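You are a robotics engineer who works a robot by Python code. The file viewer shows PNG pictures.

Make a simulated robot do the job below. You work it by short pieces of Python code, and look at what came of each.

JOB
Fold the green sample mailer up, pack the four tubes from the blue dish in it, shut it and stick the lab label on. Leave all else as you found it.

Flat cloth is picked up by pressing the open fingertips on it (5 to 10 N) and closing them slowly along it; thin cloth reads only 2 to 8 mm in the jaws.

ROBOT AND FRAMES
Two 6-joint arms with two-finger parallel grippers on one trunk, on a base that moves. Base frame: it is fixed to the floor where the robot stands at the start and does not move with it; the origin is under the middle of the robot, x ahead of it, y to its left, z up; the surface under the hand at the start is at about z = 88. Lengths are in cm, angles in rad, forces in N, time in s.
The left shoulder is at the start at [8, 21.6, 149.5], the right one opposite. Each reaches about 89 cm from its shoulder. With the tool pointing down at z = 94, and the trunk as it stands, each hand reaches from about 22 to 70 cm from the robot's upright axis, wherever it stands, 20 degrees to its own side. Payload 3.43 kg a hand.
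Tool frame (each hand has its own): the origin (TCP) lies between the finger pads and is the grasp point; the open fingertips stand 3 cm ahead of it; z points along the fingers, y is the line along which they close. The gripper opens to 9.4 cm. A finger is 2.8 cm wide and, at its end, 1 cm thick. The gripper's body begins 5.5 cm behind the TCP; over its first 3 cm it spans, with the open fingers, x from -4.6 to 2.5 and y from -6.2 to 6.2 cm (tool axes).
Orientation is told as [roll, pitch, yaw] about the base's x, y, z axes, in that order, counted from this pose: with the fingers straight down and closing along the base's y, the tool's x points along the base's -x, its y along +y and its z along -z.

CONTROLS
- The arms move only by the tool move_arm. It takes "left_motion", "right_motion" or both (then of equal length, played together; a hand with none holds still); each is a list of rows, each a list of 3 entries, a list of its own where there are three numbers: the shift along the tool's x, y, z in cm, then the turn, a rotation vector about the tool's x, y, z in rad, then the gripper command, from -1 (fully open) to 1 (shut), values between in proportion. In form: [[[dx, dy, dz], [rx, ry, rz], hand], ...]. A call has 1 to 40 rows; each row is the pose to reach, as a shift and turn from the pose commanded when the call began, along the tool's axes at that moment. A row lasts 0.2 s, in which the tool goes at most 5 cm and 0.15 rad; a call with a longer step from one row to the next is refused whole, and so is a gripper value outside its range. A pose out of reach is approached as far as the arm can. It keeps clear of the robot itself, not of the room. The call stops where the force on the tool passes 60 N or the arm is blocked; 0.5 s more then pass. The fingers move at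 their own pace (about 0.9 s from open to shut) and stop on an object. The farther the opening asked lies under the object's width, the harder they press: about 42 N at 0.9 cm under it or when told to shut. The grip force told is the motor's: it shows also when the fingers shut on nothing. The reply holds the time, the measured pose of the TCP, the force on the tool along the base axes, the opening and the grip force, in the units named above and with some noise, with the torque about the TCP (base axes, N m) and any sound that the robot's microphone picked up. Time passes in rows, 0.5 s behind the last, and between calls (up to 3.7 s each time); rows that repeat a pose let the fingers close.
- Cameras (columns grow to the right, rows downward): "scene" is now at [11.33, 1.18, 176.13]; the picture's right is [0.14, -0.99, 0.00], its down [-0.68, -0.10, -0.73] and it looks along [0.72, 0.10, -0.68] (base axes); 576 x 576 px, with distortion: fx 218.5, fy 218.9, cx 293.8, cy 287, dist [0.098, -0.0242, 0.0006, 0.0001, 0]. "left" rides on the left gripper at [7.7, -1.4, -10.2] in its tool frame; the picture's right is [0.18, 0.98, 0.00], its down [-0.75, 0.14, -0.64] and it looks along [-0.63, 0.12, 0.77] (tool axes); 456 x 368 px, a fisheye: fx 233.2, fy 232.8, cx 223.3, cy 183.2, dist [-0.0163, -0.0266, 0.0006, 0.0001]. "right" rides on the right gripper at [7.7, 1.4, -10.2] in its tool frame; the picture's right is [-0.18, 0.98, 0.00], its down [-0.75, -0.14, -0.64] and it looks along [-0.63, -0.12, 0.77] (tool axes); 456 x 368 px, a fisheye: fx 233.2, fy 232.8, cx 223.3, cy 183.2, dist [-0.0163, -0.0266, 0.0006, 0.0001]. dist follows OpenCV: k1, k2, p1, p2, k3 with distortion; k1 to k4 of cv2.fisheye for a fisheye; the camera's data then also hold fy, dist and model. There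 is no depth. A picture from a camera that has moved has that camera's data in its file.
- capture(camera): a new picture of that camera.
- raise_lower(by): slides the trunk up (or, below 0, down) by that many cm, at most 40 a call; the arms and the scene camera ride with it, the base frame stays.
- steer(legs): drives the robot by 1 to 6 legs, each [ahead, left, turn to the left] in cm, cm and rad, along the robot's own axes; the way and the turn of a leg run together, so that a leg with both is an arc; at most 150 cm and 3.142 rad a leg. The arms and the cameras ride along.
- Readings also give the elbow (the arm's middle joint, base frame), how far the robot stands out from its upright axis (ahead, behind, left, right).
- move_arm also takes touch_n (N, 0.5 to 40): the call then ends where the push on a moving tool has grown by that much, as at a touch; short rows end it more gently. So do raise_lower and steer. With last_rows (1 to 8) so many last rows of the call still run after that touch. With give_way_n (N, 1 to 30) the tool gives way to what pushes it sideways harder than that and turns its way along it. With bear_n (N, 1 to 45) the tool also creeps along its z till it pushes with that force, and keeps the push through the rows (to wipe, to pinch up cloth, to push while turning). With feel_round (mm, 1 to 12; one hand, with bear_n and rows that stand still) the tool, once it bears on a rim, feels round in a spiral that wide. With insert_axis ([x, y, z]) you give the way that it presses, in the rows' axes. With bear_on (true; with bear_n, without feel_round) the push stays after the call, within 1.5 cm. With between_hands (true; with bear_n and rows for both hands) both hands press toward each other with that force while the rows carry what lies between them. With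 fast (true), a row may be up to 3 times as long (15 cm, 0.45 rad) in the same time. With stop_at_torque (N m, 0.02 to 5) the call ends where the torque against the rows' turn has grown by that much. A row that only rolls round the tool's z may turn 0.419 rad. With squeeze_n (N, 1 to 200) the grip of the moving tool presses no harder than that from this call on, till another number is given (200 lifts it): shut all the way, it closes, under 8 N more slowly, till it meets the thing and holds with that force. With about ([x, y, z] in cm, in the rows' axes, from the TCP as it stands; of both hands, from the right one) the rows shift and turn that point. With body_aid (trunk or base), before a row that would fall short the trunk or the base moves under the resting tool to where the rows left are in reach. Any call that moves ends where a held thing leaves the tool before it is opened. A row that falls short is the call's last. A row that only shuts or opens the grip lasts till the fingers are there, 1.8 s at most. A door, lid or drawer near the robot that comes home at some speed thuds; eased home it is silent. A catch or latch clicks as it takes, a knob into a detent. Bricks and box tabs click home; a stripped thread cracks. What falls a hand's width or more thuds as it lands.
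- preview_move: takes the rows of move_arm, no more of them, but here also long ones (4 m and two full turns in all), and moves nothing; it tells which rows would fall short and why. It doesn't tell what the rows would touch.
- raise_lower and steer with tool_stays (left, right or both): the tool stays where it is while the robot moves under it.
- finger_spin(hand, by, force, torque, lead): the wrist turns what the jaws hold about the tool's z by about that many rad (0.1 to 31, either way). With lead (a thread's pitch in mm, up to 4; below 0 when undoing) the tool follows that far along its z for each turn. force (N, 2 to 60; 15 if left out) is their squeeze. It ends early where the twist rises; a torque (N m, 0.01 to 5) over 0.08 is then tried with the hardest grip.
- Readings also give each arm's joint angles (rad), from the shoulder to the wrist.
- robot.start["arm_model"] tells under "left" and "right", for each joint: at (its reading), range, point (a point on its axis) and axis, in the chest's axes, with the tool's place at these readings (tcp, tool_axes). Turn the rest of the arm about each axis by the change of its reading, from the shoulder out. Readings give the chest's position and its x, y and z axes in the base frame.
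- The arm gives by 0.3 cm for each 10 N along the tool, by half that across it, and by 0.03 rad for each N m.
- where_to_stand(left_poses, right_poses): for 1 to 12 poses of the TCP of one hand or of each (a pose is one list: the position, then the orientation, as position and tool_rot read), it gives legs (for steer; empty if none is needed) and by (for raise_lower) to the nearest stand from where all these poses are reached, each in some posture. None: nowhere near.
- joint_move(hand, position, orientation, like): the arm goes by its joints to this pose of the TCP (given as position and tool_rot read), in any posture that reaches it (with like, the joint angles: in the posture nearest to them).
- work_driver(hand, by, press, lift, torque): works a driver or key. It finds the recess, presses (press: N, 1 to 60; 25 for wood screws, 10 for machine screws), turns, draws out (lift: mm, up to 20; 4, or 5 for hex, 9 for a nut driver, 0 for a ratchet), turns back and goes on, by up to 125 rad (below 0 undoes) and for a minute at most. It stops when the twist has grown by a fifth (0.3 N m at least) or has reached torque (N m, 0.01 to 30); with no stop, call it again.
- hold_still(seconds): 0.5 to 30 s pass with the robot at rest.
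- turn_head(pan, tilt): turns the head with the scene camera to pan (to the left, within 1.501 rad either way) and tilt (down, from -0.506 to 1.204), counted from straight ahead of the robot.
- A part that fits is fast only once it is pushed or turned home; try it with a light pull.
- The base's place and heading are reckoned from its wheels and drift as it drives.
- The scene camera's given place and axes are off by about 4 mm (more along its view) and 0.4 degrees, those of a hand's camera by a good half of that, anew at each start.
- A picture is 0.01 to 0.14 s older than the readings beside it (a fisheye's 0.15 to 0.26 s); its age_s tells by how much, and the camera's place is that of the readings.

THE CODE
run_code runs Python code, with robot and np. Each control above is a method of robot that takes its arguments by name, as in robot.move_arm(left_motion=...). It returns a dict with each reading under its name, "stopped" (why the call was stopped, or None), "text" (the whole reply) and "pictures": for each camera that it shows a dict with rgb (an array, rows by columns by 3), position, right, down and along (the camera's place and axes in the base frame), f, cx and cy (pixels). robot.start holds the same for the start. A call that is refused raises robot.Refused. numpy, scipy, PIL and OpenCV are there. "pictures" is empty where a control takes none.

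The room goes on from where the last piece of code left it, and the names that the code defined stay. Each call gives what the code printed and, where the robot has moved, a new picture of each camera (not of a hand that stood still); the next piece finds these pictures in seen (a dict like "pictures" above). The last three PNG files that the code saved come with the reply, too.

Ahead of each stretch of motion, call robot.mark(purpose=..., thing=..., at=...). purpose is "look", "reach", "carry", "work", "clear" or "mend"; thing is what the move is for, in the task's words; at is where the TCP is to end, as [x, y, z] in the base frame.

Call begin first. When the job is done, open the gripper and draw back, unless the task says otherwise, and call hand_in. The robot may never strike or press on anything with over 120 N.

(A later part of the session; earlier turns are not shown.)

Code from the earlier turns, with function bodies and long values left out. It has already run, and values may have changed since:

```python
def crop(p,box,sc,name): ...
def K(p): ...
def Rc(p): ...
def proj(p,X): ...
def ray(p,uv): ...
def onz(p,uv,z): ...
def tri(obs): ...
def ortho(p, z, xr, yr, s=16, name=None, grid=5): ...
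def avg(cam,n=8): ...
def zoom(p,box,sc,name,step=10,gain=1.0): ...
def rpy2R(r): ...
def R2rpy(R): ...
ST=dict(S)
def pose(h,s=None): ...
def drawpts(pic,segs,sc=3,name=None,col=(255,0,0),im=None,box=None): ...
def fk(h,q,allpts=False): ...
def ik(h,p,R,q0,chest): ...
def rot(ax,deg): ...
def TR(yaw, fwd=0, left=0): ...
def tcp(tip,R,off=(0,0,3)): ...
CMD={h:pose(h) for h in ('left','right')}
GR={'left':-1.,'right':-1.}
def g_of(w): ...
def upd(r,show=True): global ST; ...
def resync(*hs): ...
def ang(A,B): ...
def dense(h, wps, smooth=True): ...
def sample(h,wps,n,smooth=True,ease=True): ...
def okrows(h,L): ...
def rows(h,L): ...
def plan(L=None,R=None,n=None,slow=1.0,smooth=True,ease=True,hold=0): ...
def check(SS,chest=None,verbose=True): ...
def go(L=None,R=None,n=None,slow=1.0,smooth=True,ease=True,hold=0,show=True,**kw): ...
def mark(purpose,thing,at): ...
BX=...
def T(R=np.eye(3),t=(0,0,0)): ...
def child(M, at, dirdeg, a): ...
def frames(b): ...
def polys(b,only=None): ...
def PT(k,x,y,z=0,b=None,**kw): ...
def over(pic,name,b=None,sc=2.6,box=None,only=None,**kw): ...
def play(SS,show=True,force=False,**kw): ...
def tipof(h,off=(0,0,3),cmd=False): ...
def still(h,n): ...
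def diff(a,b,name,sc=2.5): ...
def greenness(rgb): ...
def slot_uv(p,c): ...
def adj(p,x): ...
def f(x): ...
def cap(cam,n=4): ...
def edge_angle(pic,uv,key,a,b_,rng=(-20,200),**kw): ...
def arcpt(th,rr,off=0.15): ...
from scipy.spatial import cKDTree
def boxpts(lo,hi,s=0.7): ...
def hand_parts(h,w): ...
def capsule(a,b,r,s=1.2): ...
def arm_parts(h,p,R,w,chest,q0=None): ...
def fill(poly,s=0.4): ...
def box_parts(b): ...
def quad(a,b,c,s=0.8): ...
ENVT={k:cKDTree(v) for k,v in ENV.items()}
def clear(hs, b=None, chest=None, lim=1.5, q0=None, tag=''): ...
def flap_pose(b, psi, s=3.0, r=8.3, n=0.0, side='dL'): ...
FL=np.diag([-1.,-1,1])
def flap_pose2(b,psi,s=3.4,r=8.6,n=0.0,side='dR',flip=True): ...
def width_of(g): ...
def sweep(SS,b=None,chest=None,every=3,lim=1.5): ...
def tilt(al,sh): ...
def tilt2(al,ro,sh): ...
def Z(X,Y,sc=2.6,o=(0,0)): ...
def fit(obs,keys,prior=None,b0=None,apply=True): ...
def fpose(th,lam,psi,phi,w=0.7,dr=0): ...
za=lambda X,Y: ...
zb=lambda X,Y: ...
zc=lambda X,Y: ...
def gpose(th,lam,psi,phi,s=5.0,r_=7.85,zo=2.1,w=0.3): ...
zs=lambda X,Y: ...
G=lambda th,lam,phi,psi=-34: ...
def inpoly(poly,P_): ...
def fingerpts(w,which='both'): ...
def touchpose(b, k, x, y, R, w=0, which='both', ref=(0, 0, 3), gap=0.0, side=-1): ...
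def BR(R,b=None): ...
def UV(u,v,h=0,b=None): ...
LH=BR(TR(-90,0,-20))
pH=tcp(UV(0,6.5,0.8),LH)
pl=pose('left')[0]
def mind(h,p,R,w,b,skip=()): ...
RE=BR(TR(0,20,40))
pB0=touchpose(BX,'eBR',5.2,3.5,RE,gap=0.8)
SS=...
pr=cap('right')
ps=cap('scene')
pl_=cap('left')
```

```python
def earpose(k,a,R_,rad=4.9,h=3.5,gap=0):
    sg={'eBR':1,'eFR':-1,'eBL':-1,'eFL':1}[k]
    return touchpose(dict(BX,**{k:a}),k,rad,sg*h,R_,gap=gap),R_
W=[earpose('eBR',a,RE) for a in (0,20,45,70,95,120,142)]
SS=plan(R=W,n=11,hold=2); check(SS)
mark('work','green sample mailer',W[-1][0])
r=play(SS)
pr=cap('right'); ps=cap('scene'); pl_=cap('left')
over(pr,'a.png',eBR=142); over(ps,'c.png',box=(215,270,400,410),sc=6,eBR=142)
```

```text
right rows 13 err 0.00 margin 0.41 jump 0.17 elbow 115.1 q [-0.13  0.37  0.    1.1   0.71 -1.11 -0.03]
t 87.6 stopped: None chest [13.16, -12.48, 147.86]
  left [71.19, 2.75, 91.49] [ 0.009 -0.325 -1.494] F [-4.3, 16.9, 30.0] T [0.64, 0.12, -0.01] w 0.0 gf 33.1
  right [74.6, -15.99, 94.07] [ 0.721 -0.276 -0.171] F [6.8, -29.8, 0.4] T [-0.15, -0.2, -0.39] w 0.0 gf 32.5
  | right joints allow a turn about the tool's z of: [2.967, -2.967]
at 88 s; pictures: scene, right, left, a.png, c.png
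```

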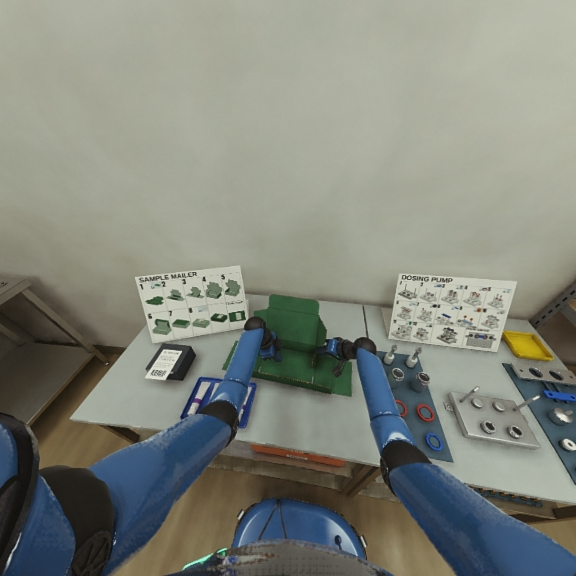

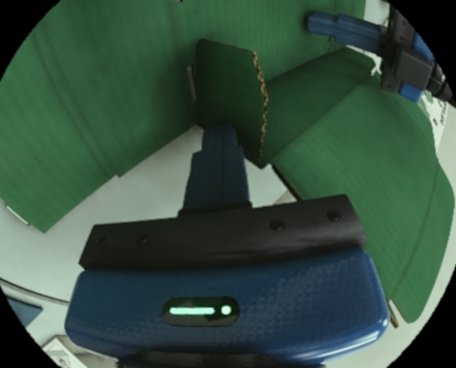

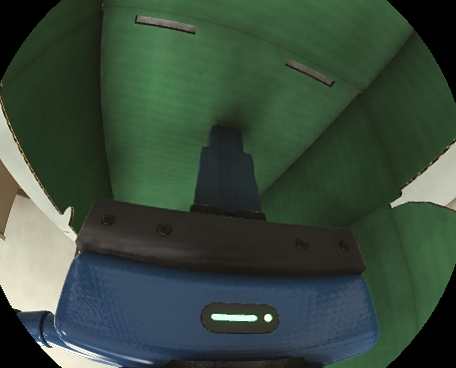

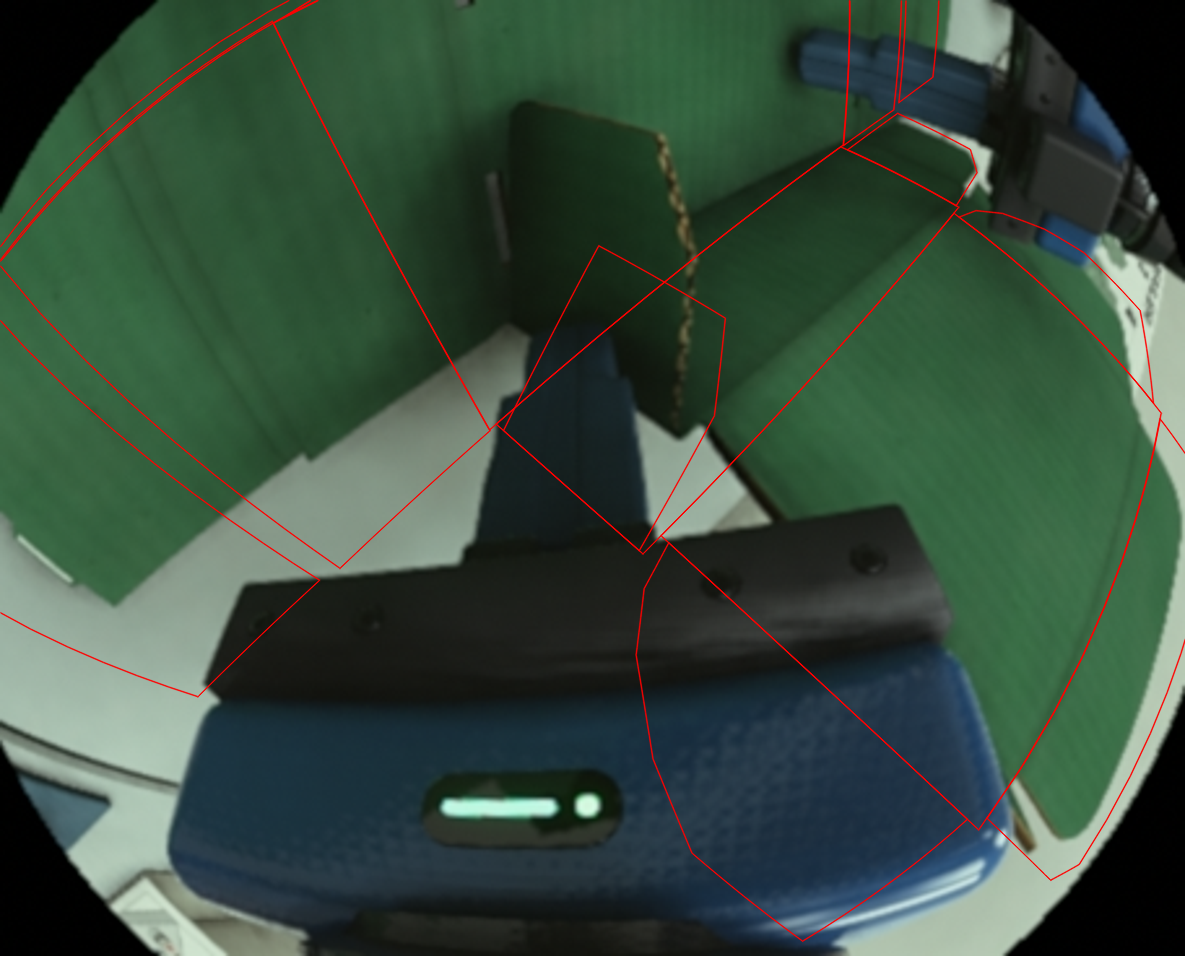

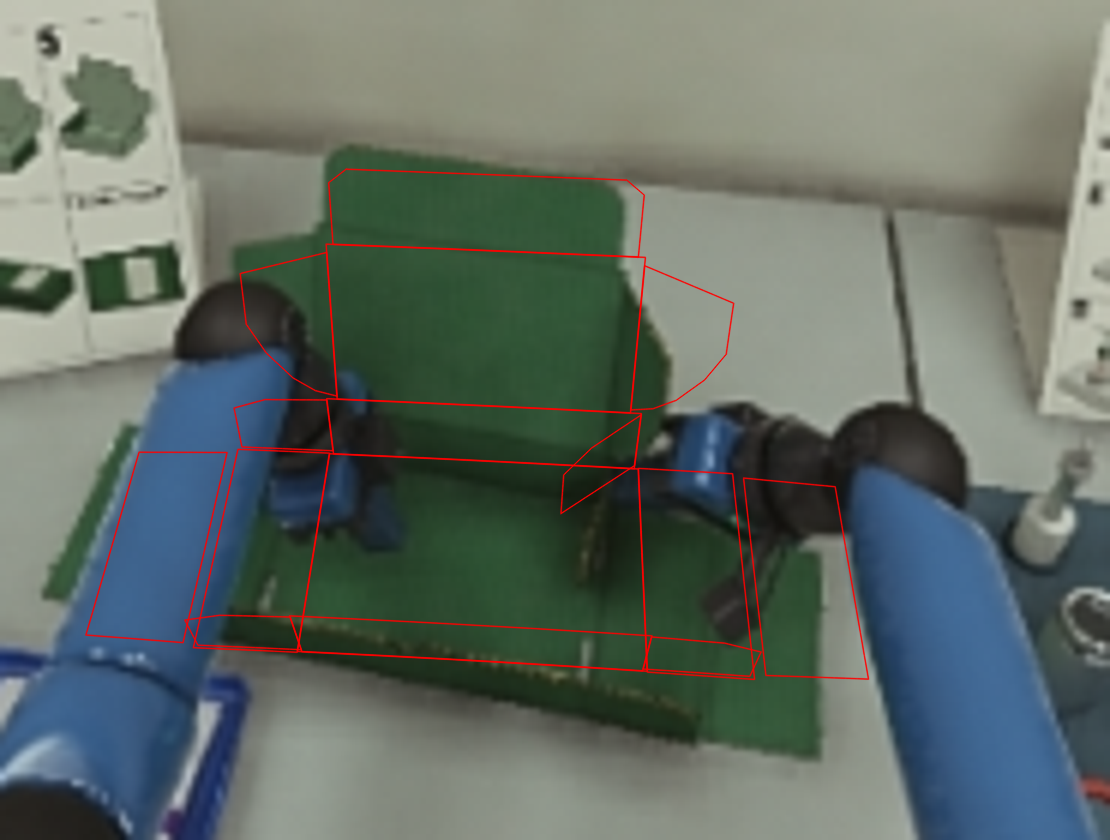

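```python
zs=lambda X,Y:Z(X,Y,6,(215,270))
obs=[(ps,zs(44,595),'iL',(6.45,6.75)),(ps,zs(820,760),'iR',(6.45,-6.75)),(ps,zs(820,553),'iR',(6.45,6.75)),(ps,zs(587,655),'base',(-3.77,-10.78)),(ps,zs(268,593),'base',(-3.77,10.78)),(ps,zs(234,247),'dL',(5.85,-11.3)),(ps,zs(480,163),'tuck',(6.1,-8),(6.1,8)),(ps,zs(672,365),'dR',(5.85,11.3)),(ps,zs(450,654),'front',(6.8,-11),(6.8,11)),
 (pr,Z(498,217),'base',(3.77,-10.78)),(pr,Z(115,606),'iR',(6.45,6.75)),(pr,Z(662,135),'eBR',(6.75,5.2)),(pr,Z(520,102),'eBR',(6.75,0.4)),(pr,Z(702,428),'lid',(0.2,-10.3)),(pr,Z(1033,850),'dR',(0,13.4)),
 (pl_,(166,24),'base',(-3.77,10.78)),(pl_,(310,73),'base',(3.77,10.78)),(pl_,(391,204),'lid',(0.2,10.3))]
BX.update(x=69,y=-1.5,yaw=-8,eBR=85,dR=60)
fit(obs[:14]+obs[15:],['x','y','yaw','back','lid','dR','front','eBR'])
over(pr,'a.png'); over(ps,'b.png',box=(215,270,400,410),sc=6)
clear({'right':(*pose('right'),0),'left':(*pose('left'),0)},BX,lim=2); print(CMD['right'][0])
```

```text
{'x': 69.72, 'y': -2.11, 'yaw': -4.06, 'back': 92.84, 'lid': -22.12, 'dR': 55.67, 'front': 80.78, 'eBR': 102.14}
 res [ 0.4  0.1 -0.6 -0.3 -0.3 -0.1 -0.2  1.   0.2 -0.1  0.1  0.4  0.6 -0.1
 -0.8  0.  -0.4  0.6 -0.2 -0.2  0.8  0.5 -0.8 -0.1  0.7 -0.5  0.3 -0.2
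  0.3 -0.7 -1.1  1.3] off [-0.06  0.19 -0.25  0.07 -0.01  0.13 -0.01 -0.16  0.19]
 R e0.0 m0.89; L e0.0 m0.51; R.f+/back 0.2; R.f+/eBR 0.0; R.f+/lid 1.9; R.f+/dR 1.5; R.f-/back 0.6; R.f-/eBR 0.5; R.body/dR 0.2; L.f+/table 0.2; L.f+/base 0.1; L.f-/table 0.2; L.f-/base 0.1; L.body/back 1.7; L.body/lid 1.5; L.body/dL 1.8
[ 74.57572903 -15.39061347  93.88511947]
at 88 s; pictures: a.png, b.png
```

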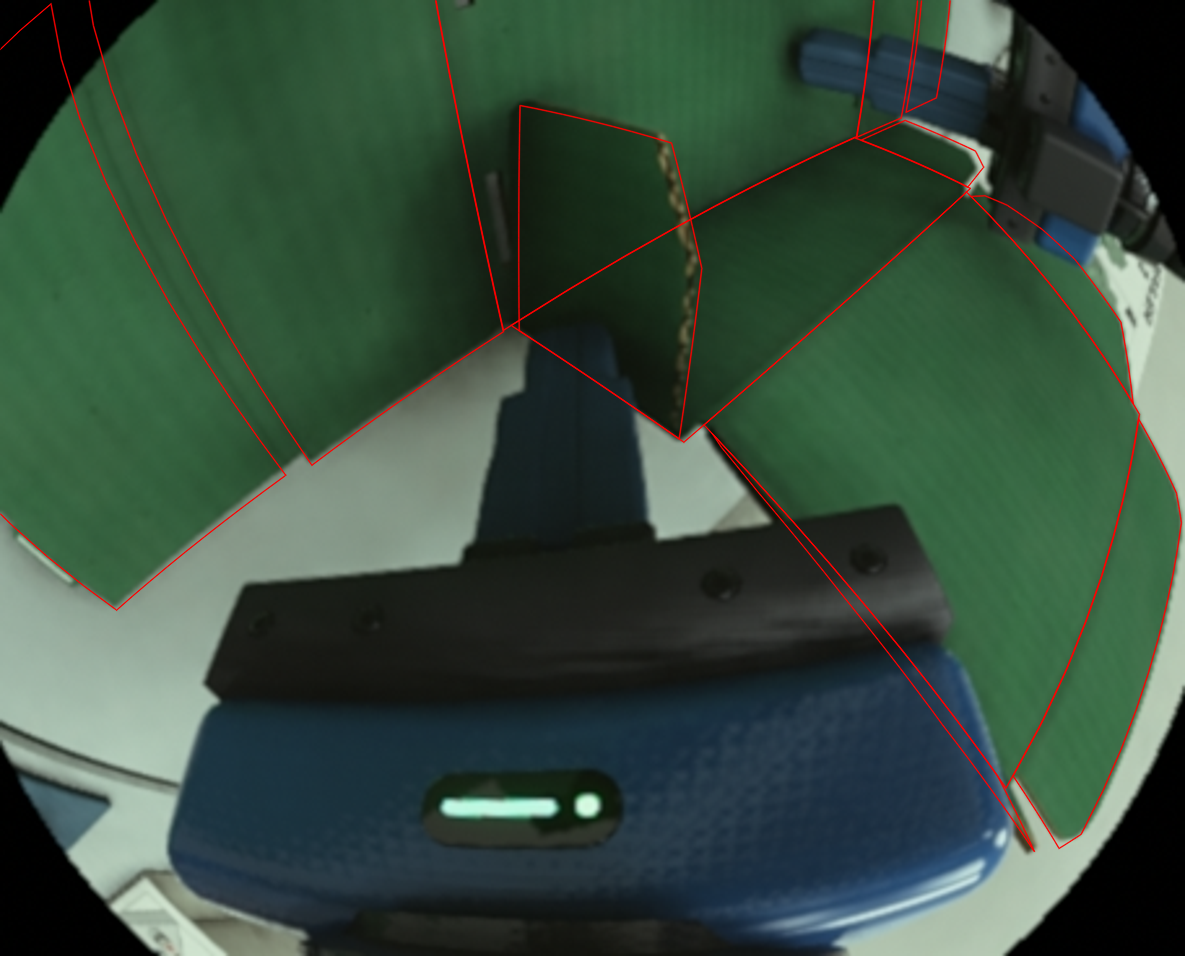

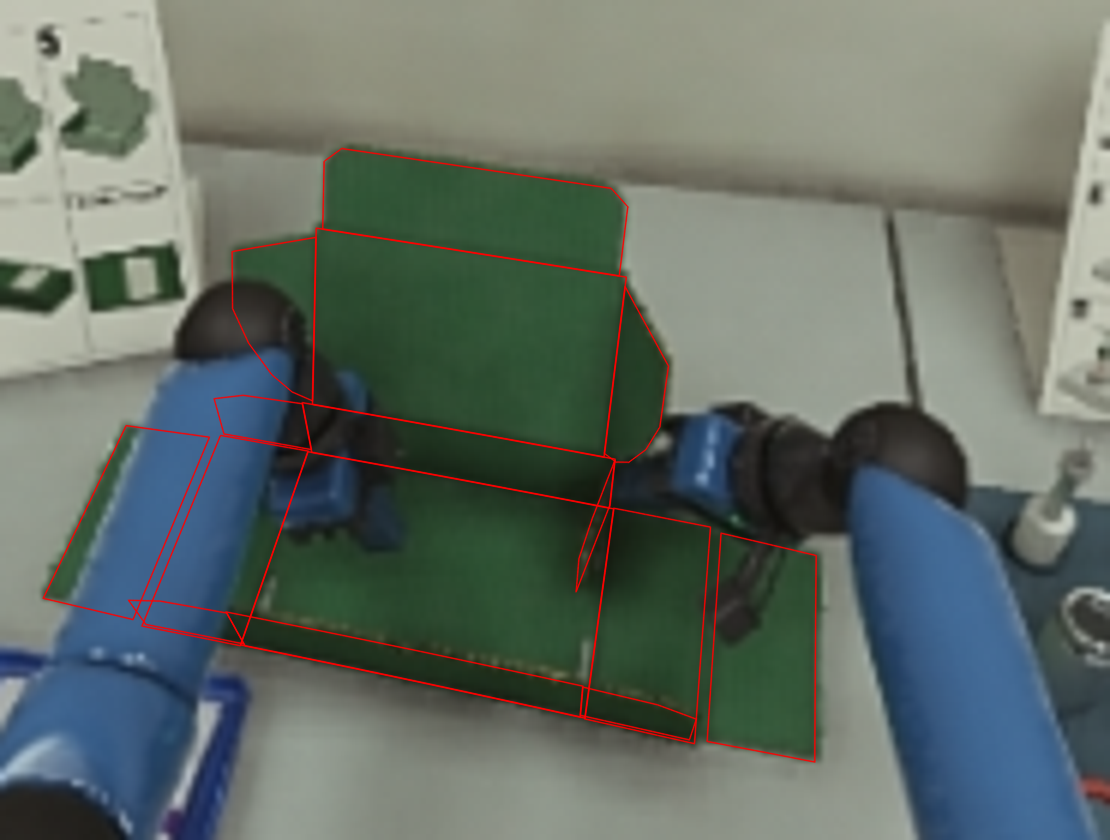

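```python
resync('right'); p,R=CMD['right']
mark('mend','green sample mailer',p+[-3,-3.2,0])
r=go(R=[(p+[-0.2,-1.8,0],R),(p+[-1.5,-3.0,0.2],R),(p+[-3.5,-3.2,0.2],R)],n=6)
def trim_hold(h,N=40,k=0.06):
    F=np.array(ST[h+'_ft_force']); d=np.array([F[0],F[1],0])*k; p,R=CMD[h]
    return play({h:[(p+d*0.5,R,GR[h])]+[(p+d,R,GR[h])]*3},bear_n=N,bear_on=True)
mark('mend','green sample mailer',pose('left')[0])
r=trim_hold('left'); resync('right')
pr=cap('right'); ps=cap('scene'); pl_=cap('left')
BX.update(back=89,lid=-12,dR=30,eBR=65)
over(pr,'a.png'); over(pl_,'b.png'); over(ps,'c.png',box=(215,270,400,410),sc=6)
```

```text
t 90.1 stopped: None chest [13.01, -12.07, 147.91]
  left [71.18, 2.78, 91.49] [ 0.012 -0.336 -1.497] F [-3.3, 12.0, 34.2] T [0.46, 0.11, 0.02] w 0.0 gf 32.4
  right [71.23, -17.89, 93.99] [ 0.731 -0.264 -0.149] F [1.1, 0.0, -0.4] T [-0.04, -0.02, -0.04] w 0.0 gf 32.0
  | right joints allow a turn about the tool's z of: [2.967, -2.967]
t 91.1 stopped: None chest [12.93, -12.33, 147.92]
  left [71.22, 2.85, 91.6] [ 0.017 -0.349 -1.498] F [0.2, 1.7, 40.6] T [0.12, 0.03, 0.05] w 0.0 gf 32.8
  right [71.27, -17.92, 94.03] [ 0.731 -0.266 -0.15 ] F [-0.6, 0.7, 0.8] T [-0.01, 0.02, 0.03] w 0.0 gf 32.5
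  | left joints allow a turn about the tool's z of: [1.396, -4.538]
at 91 s; pictures: scene, right, a.png, b.png, c.png
```

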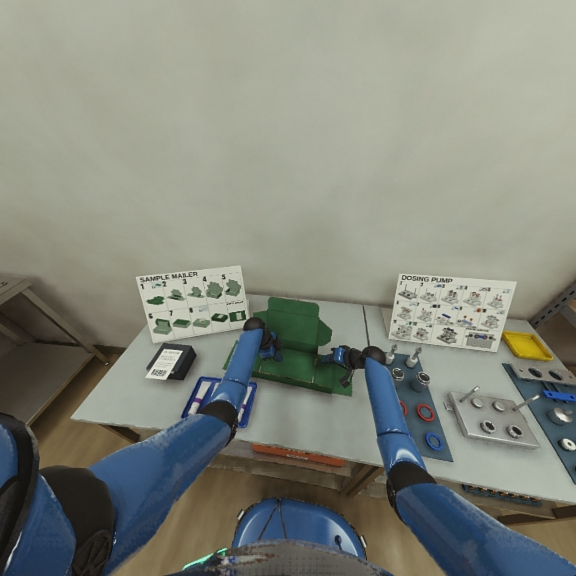

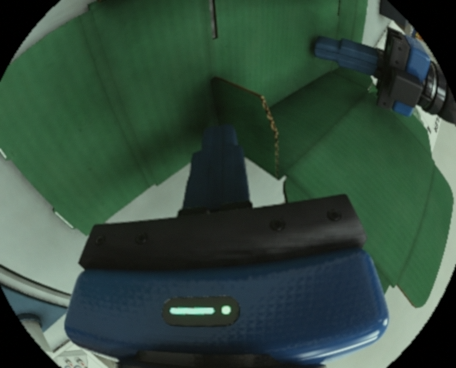

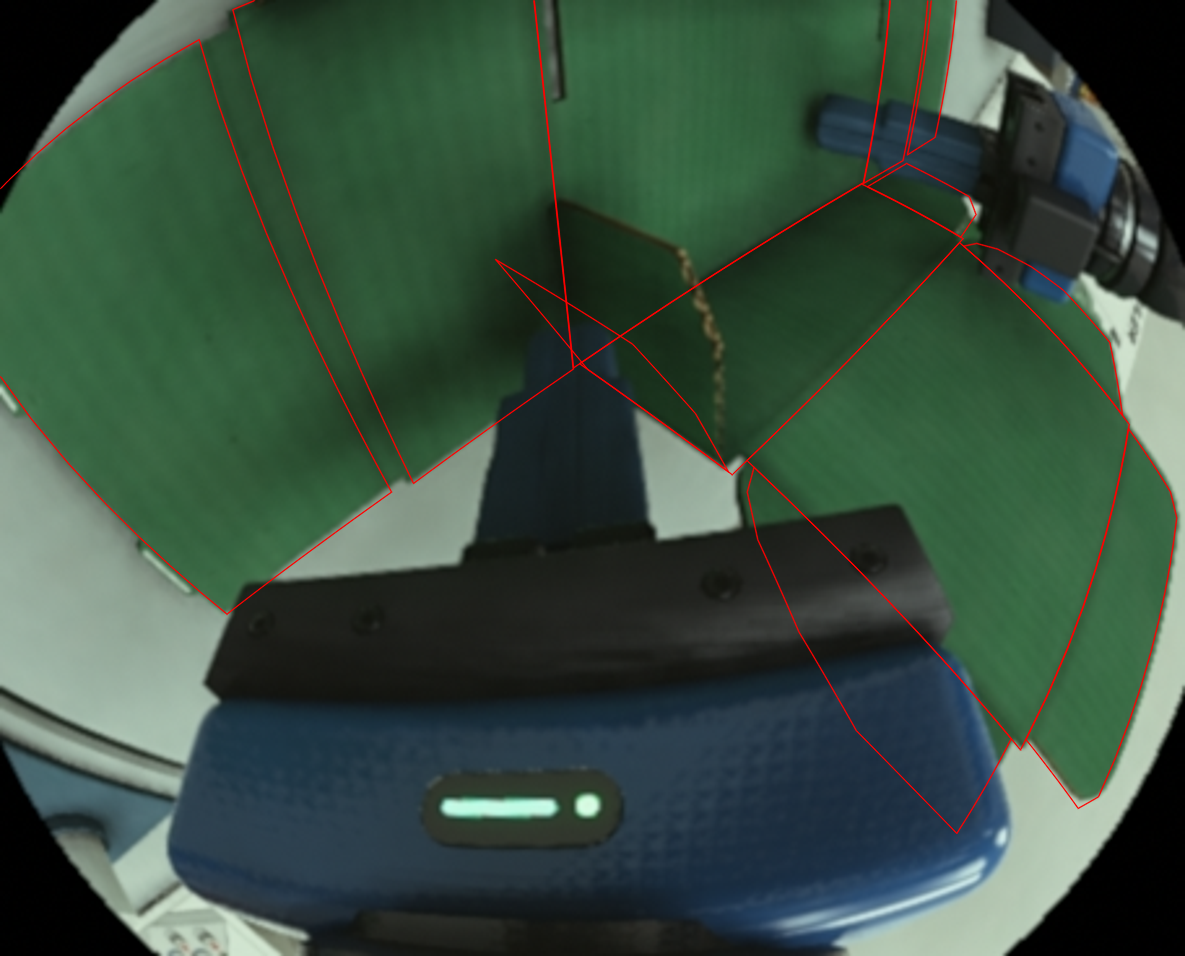

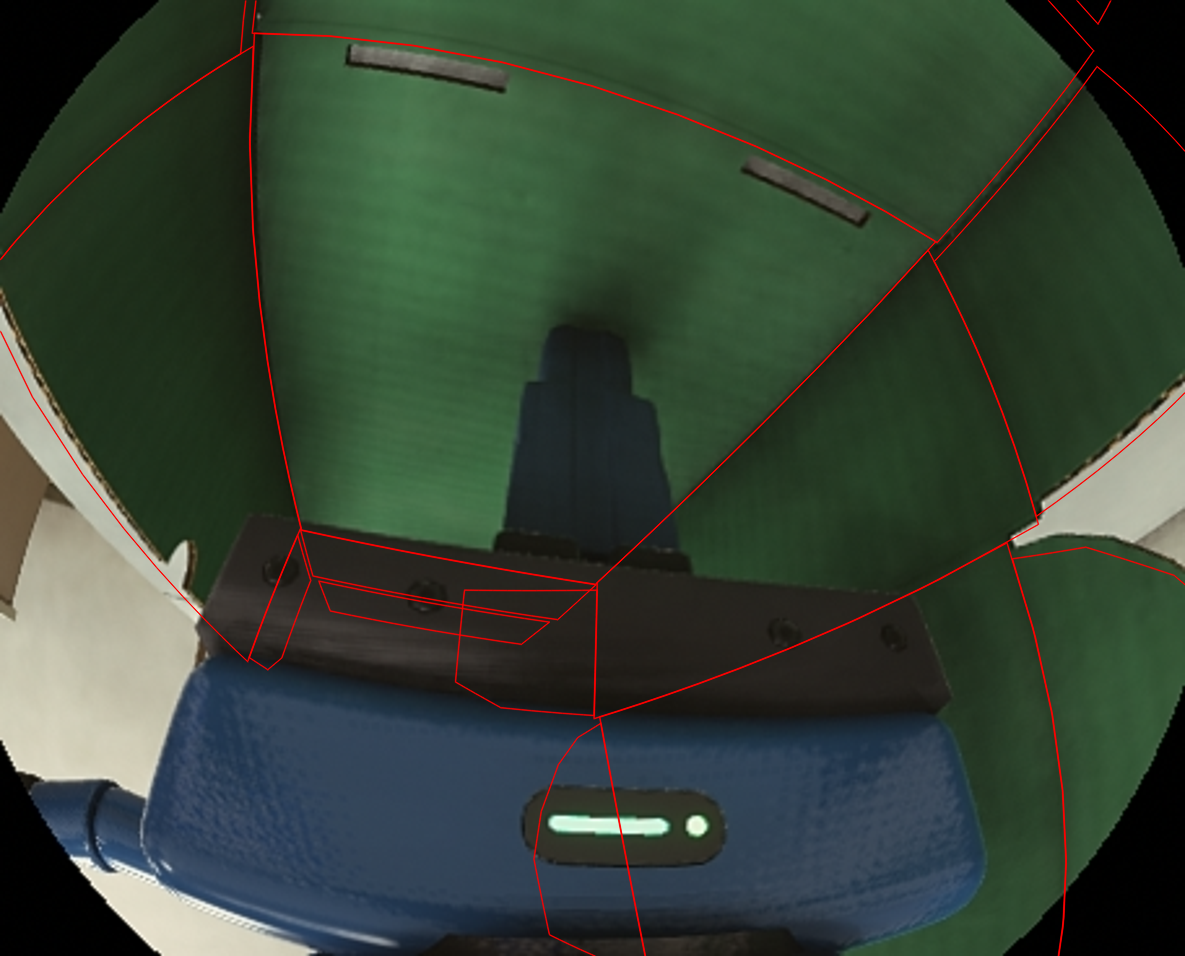

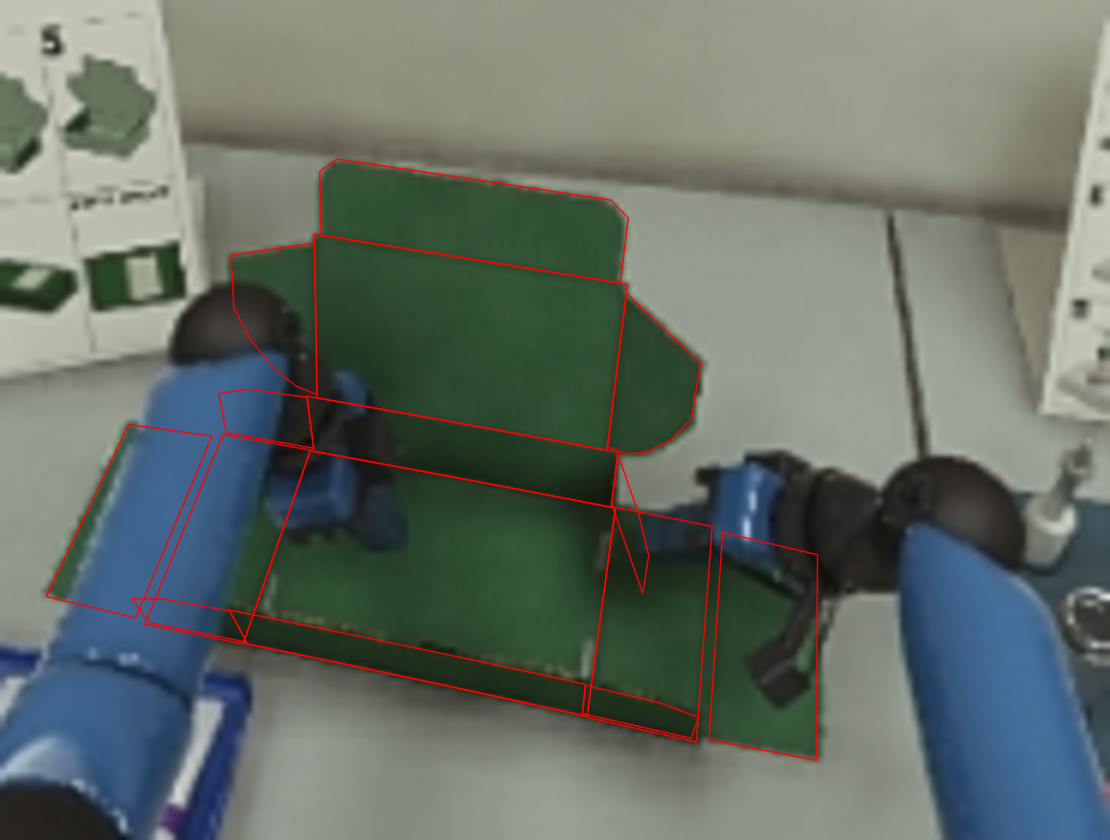

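```python
obs=[(ps,zs(46,596),'iL',(6.45,6.75)),(ps,zs(818,759),'iR',(6.45,-6.75)),(ps,zs(818,553),'iR',(6.45,6.75)),(ps,zs(588,657),'base',(-3.77,-10.78)),(ps,zs(230,256),'dL',(5.85,-11.3)),(ps,zs(480,178),'tuck',(6.1,-8),(6.1,8)),(ps,zs(702,362),'dR',(5.85,11.3)),(ps,zs(450,651),'front',(6.8,-11),(6.8,11)),
 (pr,Z(560,98),'base',(-2.27,-10.78)),(pr,Z(227,612),'iR',(6.45,6.75)),(pr,Z(683,250),'eBR',(6.75,5.2)),(pr,Z(556,198),'eBR',(6.75,0.4)),(pr,Z(742,458),'lid',(0.2,-10.3)),(pr,Z(1025,738),'lid',(14.1,-10.3)),(pr,Z(235,10),'sR',(6.8,-7.3)),
 (pl_,Z(427,68),'base',(-3.77,10.78)),(pl_,Z(806,190),'base',(3.77,10.78)),(pl_,Z(1012,543),'lid',(0.2,10.3)),(pl_,Z(170,560),'front',(6.8,-1.05))]
BX.update(eBR=85)
fit(obs,['x','y','yaw','back','lid','dR','front','eBR'])
def fl(phi,psi,w=0.3,s=4.0,r_=8.6,side='dR',flip=True,back=0.0):
    b=dict(BX,**{side:phi}); p,R=flap_pose(b,psi,s,r_,0,side); return p-(1.2+back)*R[:,2],(R@FL if flip else R)
for psi in (-35,-45,-55):
  q0=None
  for phi in (30,15,-3):
    q0=clear({'right':(*fl(phi,psi),3)},dict(BX,dR=phi),q0=q0,tag=str((psi,phi)),lim=2.5)
  print(q0['right'].round(2))
```

```text
{'x': 69.78, 'y': -2.07, 'yaw': -3.95, 'back': 92.12, 'lid': -15.98, 'dR': 28.55, 'front': 82.05, 'eBR': 86.4}
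 res [ 0.2 -0.1 -0.2 -0.3  0.  -0.2 -0.5  0.2  0.   0.2  0.7  0.1  0.1  0.2
 -0.1  0.2  0.  -0.6  1.4  0.8 -0.6 -0.2  1.6 -1.  -1.   1.  -0.3  0.
  0.6 -0.1  0.1 -0.3 -0.9 -0.1 -0.7  1.5] off [ 0.02  0.11 -0.1   0.06 -0.03  0.17 -0.07 -0.08  0.09]
(-35, 30) R e0.0 m0.65; R.f+/lid 2.3; R.f+/dR 1.5; R.f-/lid 2.4; R.f-/dR 1.5
(-35, 15) R e0.0 m0.52; R.f+/lid 2.3; R.f+/dR 1.5; R.f-/lid 2.3; R.f-/dR 1.5
(-35, -3) R e0.0 m0.28; R.f+/lid 2.3; R.f+/dR 1.5; R.f-/lid 2.3; R.f-/dR 1.5
[ 0.02  0.93  0.    0.31  0.97 -1.52 -1.65]
(-45, 30) R e0.0 m0.52; R.f+/lid 2.3; R.f+/dR 1.5; R.f-/lid 2.4; R.f-/dR 1.5
(-45, 15) R e0.0 m0.44; R.f+/lid 2.3; R.f+/dR 1.5; R.f-/lid 2.3; R.f-/dR 1.5
(-45, -3) R e0.0 m0.42; R.f+/lid 2.3; R.f+/dR 1.5; R.f-/lid 2.3; R.f-/dR 1.5
[-0.02  0.87  0.    0.51  0.81 -1.58 -1.51]
(-55, 30) R e0.0 m0.40; R.f+/lid 2.4; R.f+/dR 1.5; R.f-/lid 2.4; R.f-/dR 1.5
(-55, 15) R e0.0 m0.36; R.f+/lid 2.4; R.f+/dR 1.5; R.f-/lid 2.4; R.f-/dR 1.5
(-55, -3) R e0.0 m0.38; R.f+/lid 2.4; R.f+/dR 1.5; R.f-/lid 2.4; R.f-/dR 1.5
[-0.07  0.88  0.    0.57  0.64 -1.62 -1.43]
at 91 s; pictures: none, as the robot has not moved
```

```python
RE=BR(TR(0,20,40))
W=[earpose('eBR',a,RE,5.3,2.6) for a in (84,100,120,138)]
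q0=None
for a,w in zip((84,100,120,138),W): q0=clear({'right':(*w,0)},dict(BX,eBR=a),q0=q0,tag=str(a),lim=2)
mark('work','green sample mailer',W[-1][0])
r=go(R=W,n=8,hold=2,touch_n=10)
pr=cap('right'); over(pr,'a.png',eBR=138)
```

```text
84 R e0.0 m0.95; R.f+/eBR 0.2; R.f-/table 1.7; R.f-/eBR 0.8; R.f-/sR 1.6
100 R e0.0 m0.97; R.f+/eBR 0.0; R.f-/table 1.7; R.f-/base 1.5; R.f-/eBR 0.7; R.f-/sR 1.5
120 R e0.0 m1.00; R.f+/eBR 0.1; R.f-/table 1.7; R.f-/base 1.5; R.f-/eBR 0.7
138 R e0.0 m1.02; R.f+/eBR 0.1; R.f-/table 1.7; R.f-/base 1.6; R.f-/eBR 0.6
t 95.3 stopped: None chest [12.95, -12.36, 147.91]
  left [71.22, 2.85, 91.6] [ 0.019 -0.352 -1.5  ] F [-0.7, 1.2, 40.8] T [0.2, 0.04, -0.02] w 0.0 gf 32.6
  right [70.55, -12.02, 92.82] [ 0.732 -0.262 -0.299] F [-1.0, -1.1, 0.9] T [-0.02, 0.01, -0.06] w 0.0 gf 32.6
  | right joints allow a turn about the tool's z of: [2.793, -3.142]
at 95 s; pictures: scene, right, a.png
```

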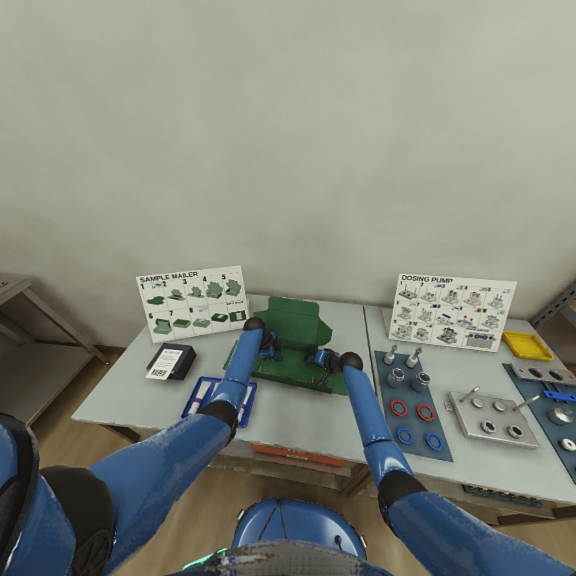

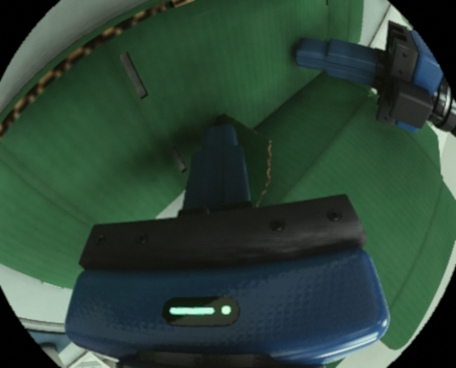

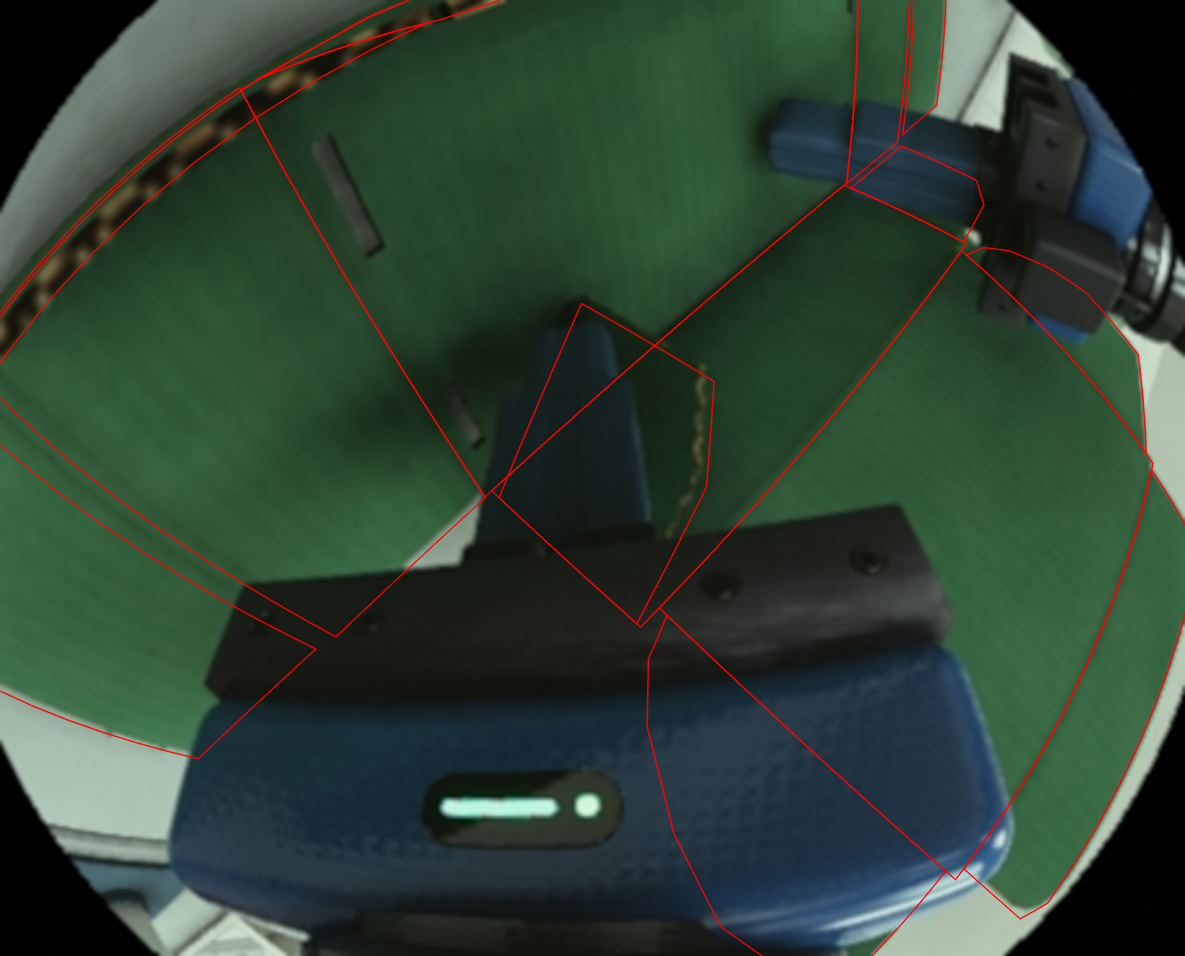

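```python
BX.update(eBR=97)
pa,Ra=fl(28,-45,back=4.5); pb,Rb=fl(28,-45)
W=[earpose('eBR',110,RE,5.3,2.8),(earpose('eBR',85,RE,5.6,3.6,gap=0.6)[0],RE,1),(UV(1,-20,11),BR(TR(25,22,42)),0.5),(pa,Ra,g_of(3.6)),(pb,Rb,g_of(3.6))]
SS=plan(R=W); check(SS); sweep(SS,BX,every=2,lim=1.3)
```

```text
right rows 12 err 0.00 margin 0.38 jump 0.15 elbow 112.4 q [-0.08  0.46  0.    1.33  0.64 -1.5  -0.79]
0 L e0.0 m0.52; R e0.0 m1.00; L.f+/table 0.3; L.f+/base 0.2; L.f-/table 0.3; L.f-/base 0.2; R.f+/eBR 0.0; R.f-/eBR 0.0
2 L e0.0 m0.52; R e0.0 m0.86; L.f+/table 0.3; L.f+/base 0.2; L.f-/table 0.3; L.f-/base 0.2
4 L e0.0 m0.52; R e0.0 m0.76; L.f+/table 0.3; L.f+/base 0.2; L.f-/table 0.3; L.f-/base 0.2
6 L e0.0 m0.52; R e0.0 m0.58; L.f+/table 0.3; L.f+/base 0.2; L.f-/table 0.3; L.f-/base 0.2
8 L e0.0 m0.52; R e0.0 m0.42; L.f+/table 0.3; L.f+/base 0.2; L.f-/table 0.3; L.f-/base 0.2
10 L e0.0 m0.52; R e0.0 m0.47; L.f+/table 0.3; L.f+/base 0.2; L.f-/table 0.3; L.f-/base 0.2
11 L e0.0 m0.52; R e0.0 m0.51; L.f+/table 0.3; L.f+/base 0.2; L.f-/table 0.3; L.f-/base 0.2
at 95 s; pictures: none, as the robot has not moved
```

```python
mark('mend','green sample mailer',pb)
r=play(SS,touch_n=8) if False else play(SS)
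pr=cap('right'); ps=cap('scene')
over(pr,'a.png'); over(ps,'c.png',box=(215,270,400,410),sc=6)
```

```text
t 98.1 stopped: None chest [12.96, -12.33, 147.91]
  left [71.22, 2.86, 91.61] [ 0.019 -0.352 -1.5  ] F [-0.4, 0.8, 41.3] T [0.19, 0.03, -0.03] w 0.0 gf 32.3
  right [76.03, -17.02, 104.64] [ 0.273 -0.655  0.831] F [1.0, -0.3, 0.3] T [-0.02, -0.03, 0.03] w 3.59 gf 0.1
  | right joints allow a turn about the tool's z of: [3.665, -2.094]
at 98 s; pictures: scene, right, a.png, c.png
```

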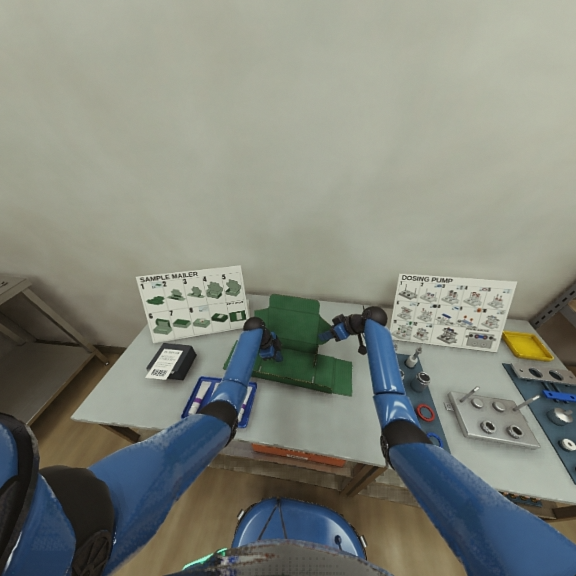

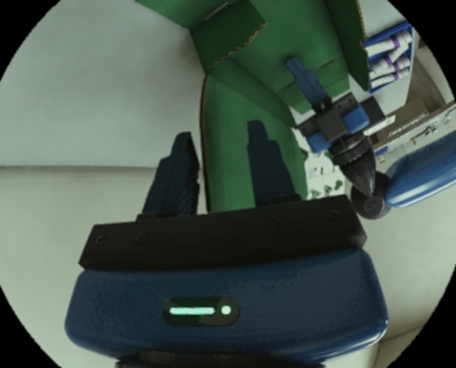

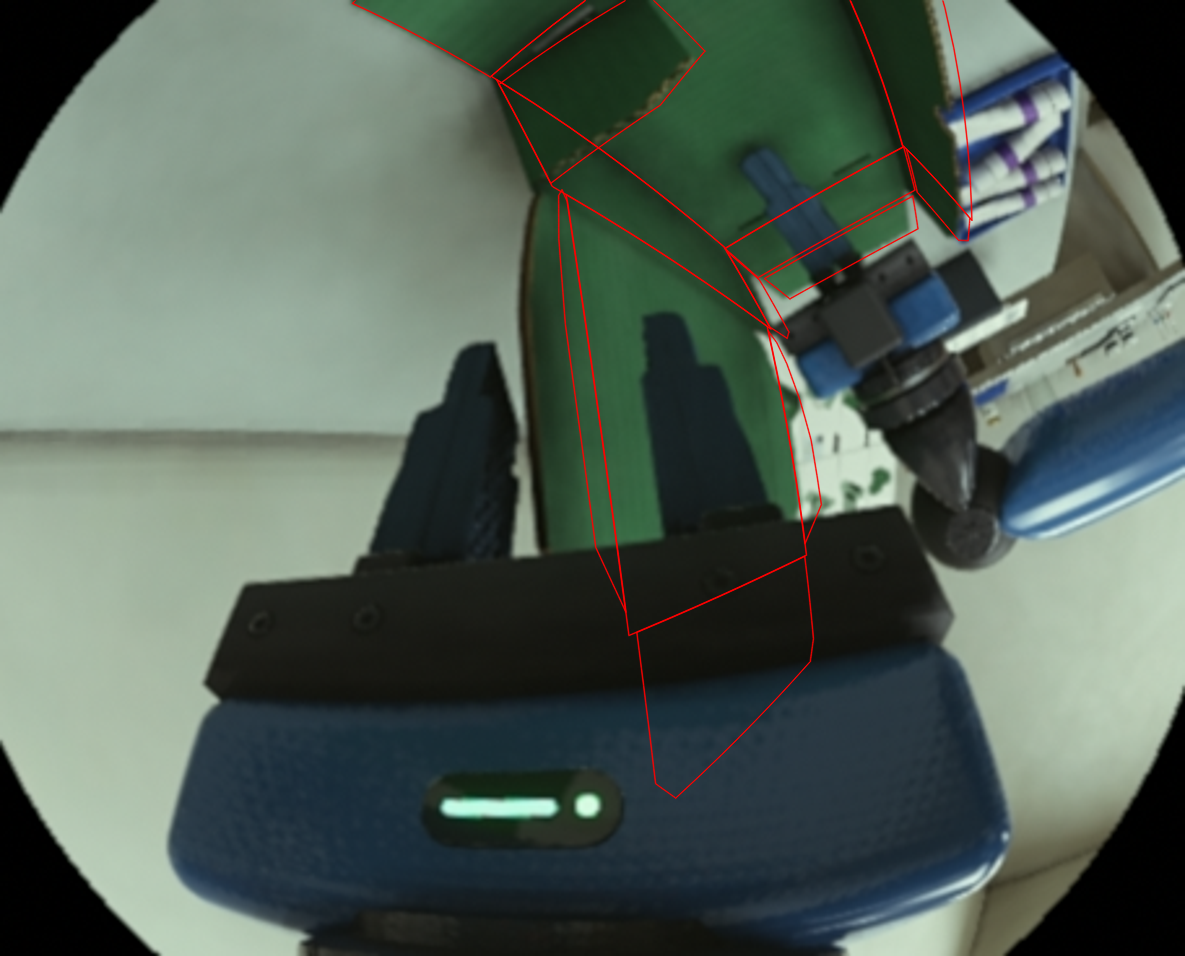

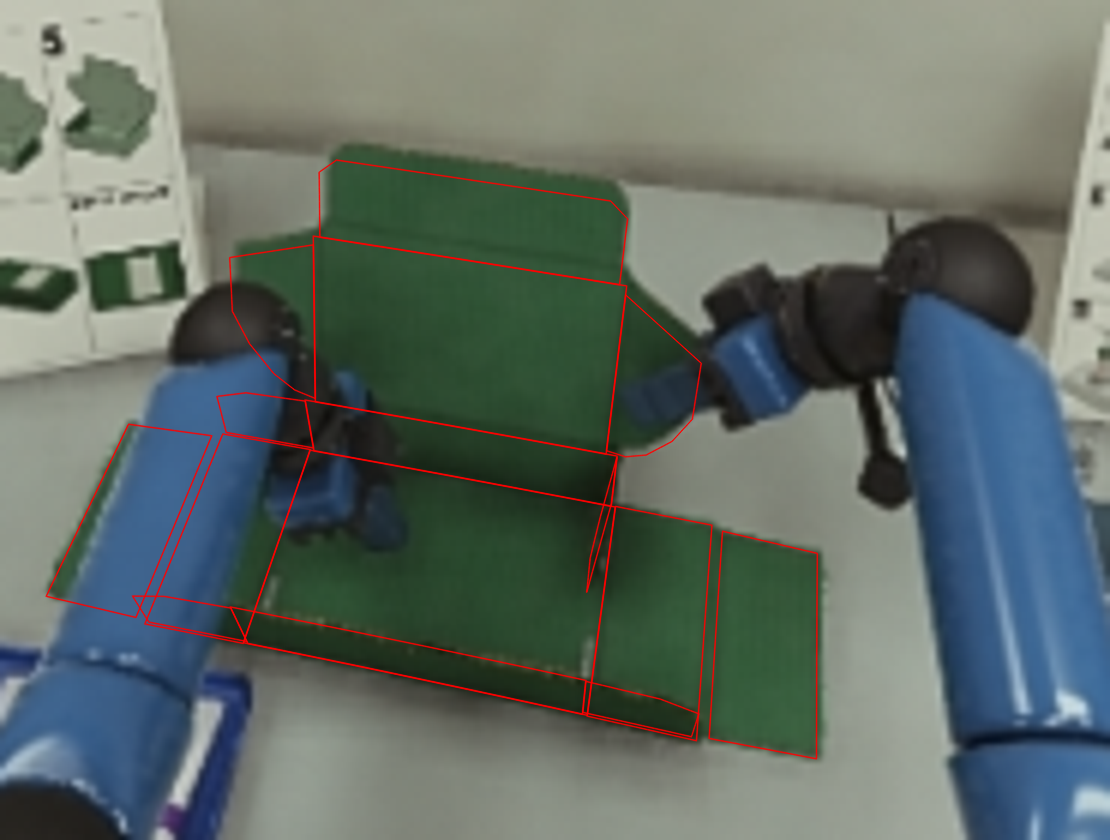

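```python
obs=[(ps,zs(46,596),'iL',(6.45,6.75)),(ps,zs(818,759),'iR',(6.45,-6.75)),(ps,zs(818,553),'iR',(6.45,6.75)),(ps,zs(236,244),'dL',(5.85,-11.3)),(ps,zs(480,162),'tuck',(6.1,-8),(6.1,8)),(ps,zs(480,250),'lid',(14.1,-8),(14.1,8)),(ps,zs(670,315),'dR',(0,13.4),(5.85,11.3)),
 (pr,Z(352,4),'sR',(6.8,7.3)),(pr,Z(535,192),'lid',(0.2,-10.3)),(pr,Z(692,58),'eBR',(6.75,5.2)),(pr,Z(526,330),'dR',(3,1.9),(4.7,4.2)),(pr,Z(541,520),'dR',(4.7,4.2),(5.85,6.8)),(pr,Z(853,165),'base',(-3.77,10.78)),(pr,Z(758,335),'lid',(0.2,10.3)),(pr,Z(933,20),'front',(6.8,-11),(6.8,11))]
fit(obs,['x','y','yaw','back','lid','dR','front','eBR'],prior={'x':.3,'y':.3,'yaw':1})
over(pr,'a.png')
p,R=pose('right');Fi=np.linalg.inv(frames(BX)['dR']); print('grip in flap',(Fi@np.r_[p+1.2*R[:,2],1])[:3])
```

```text
{'x': 69.78, 'y': -2.15, 'yaw': -3.98, 'back': 86.24, 'lid': -13.0, 'dR': 31.4, 'front': 86.86, 'eBR': 93.28}
 res [ 0.2 -0.1 -0.1 -0.1  0.1  0.   0.3  0.1  0.6 -1.1 -0.9 -0.6 -0.6  2.2
  2.9 -0.2  0.2  0.7 -0.6  0.8 -0.4 -0.4 -0.6 -0. ] off [ 0.02  0.01 -0.08 -0.03  0.03  0.15]
grip in flap [4.2864202  8.26846389 0.59681126]
at 98 s; pictures: a.png
```

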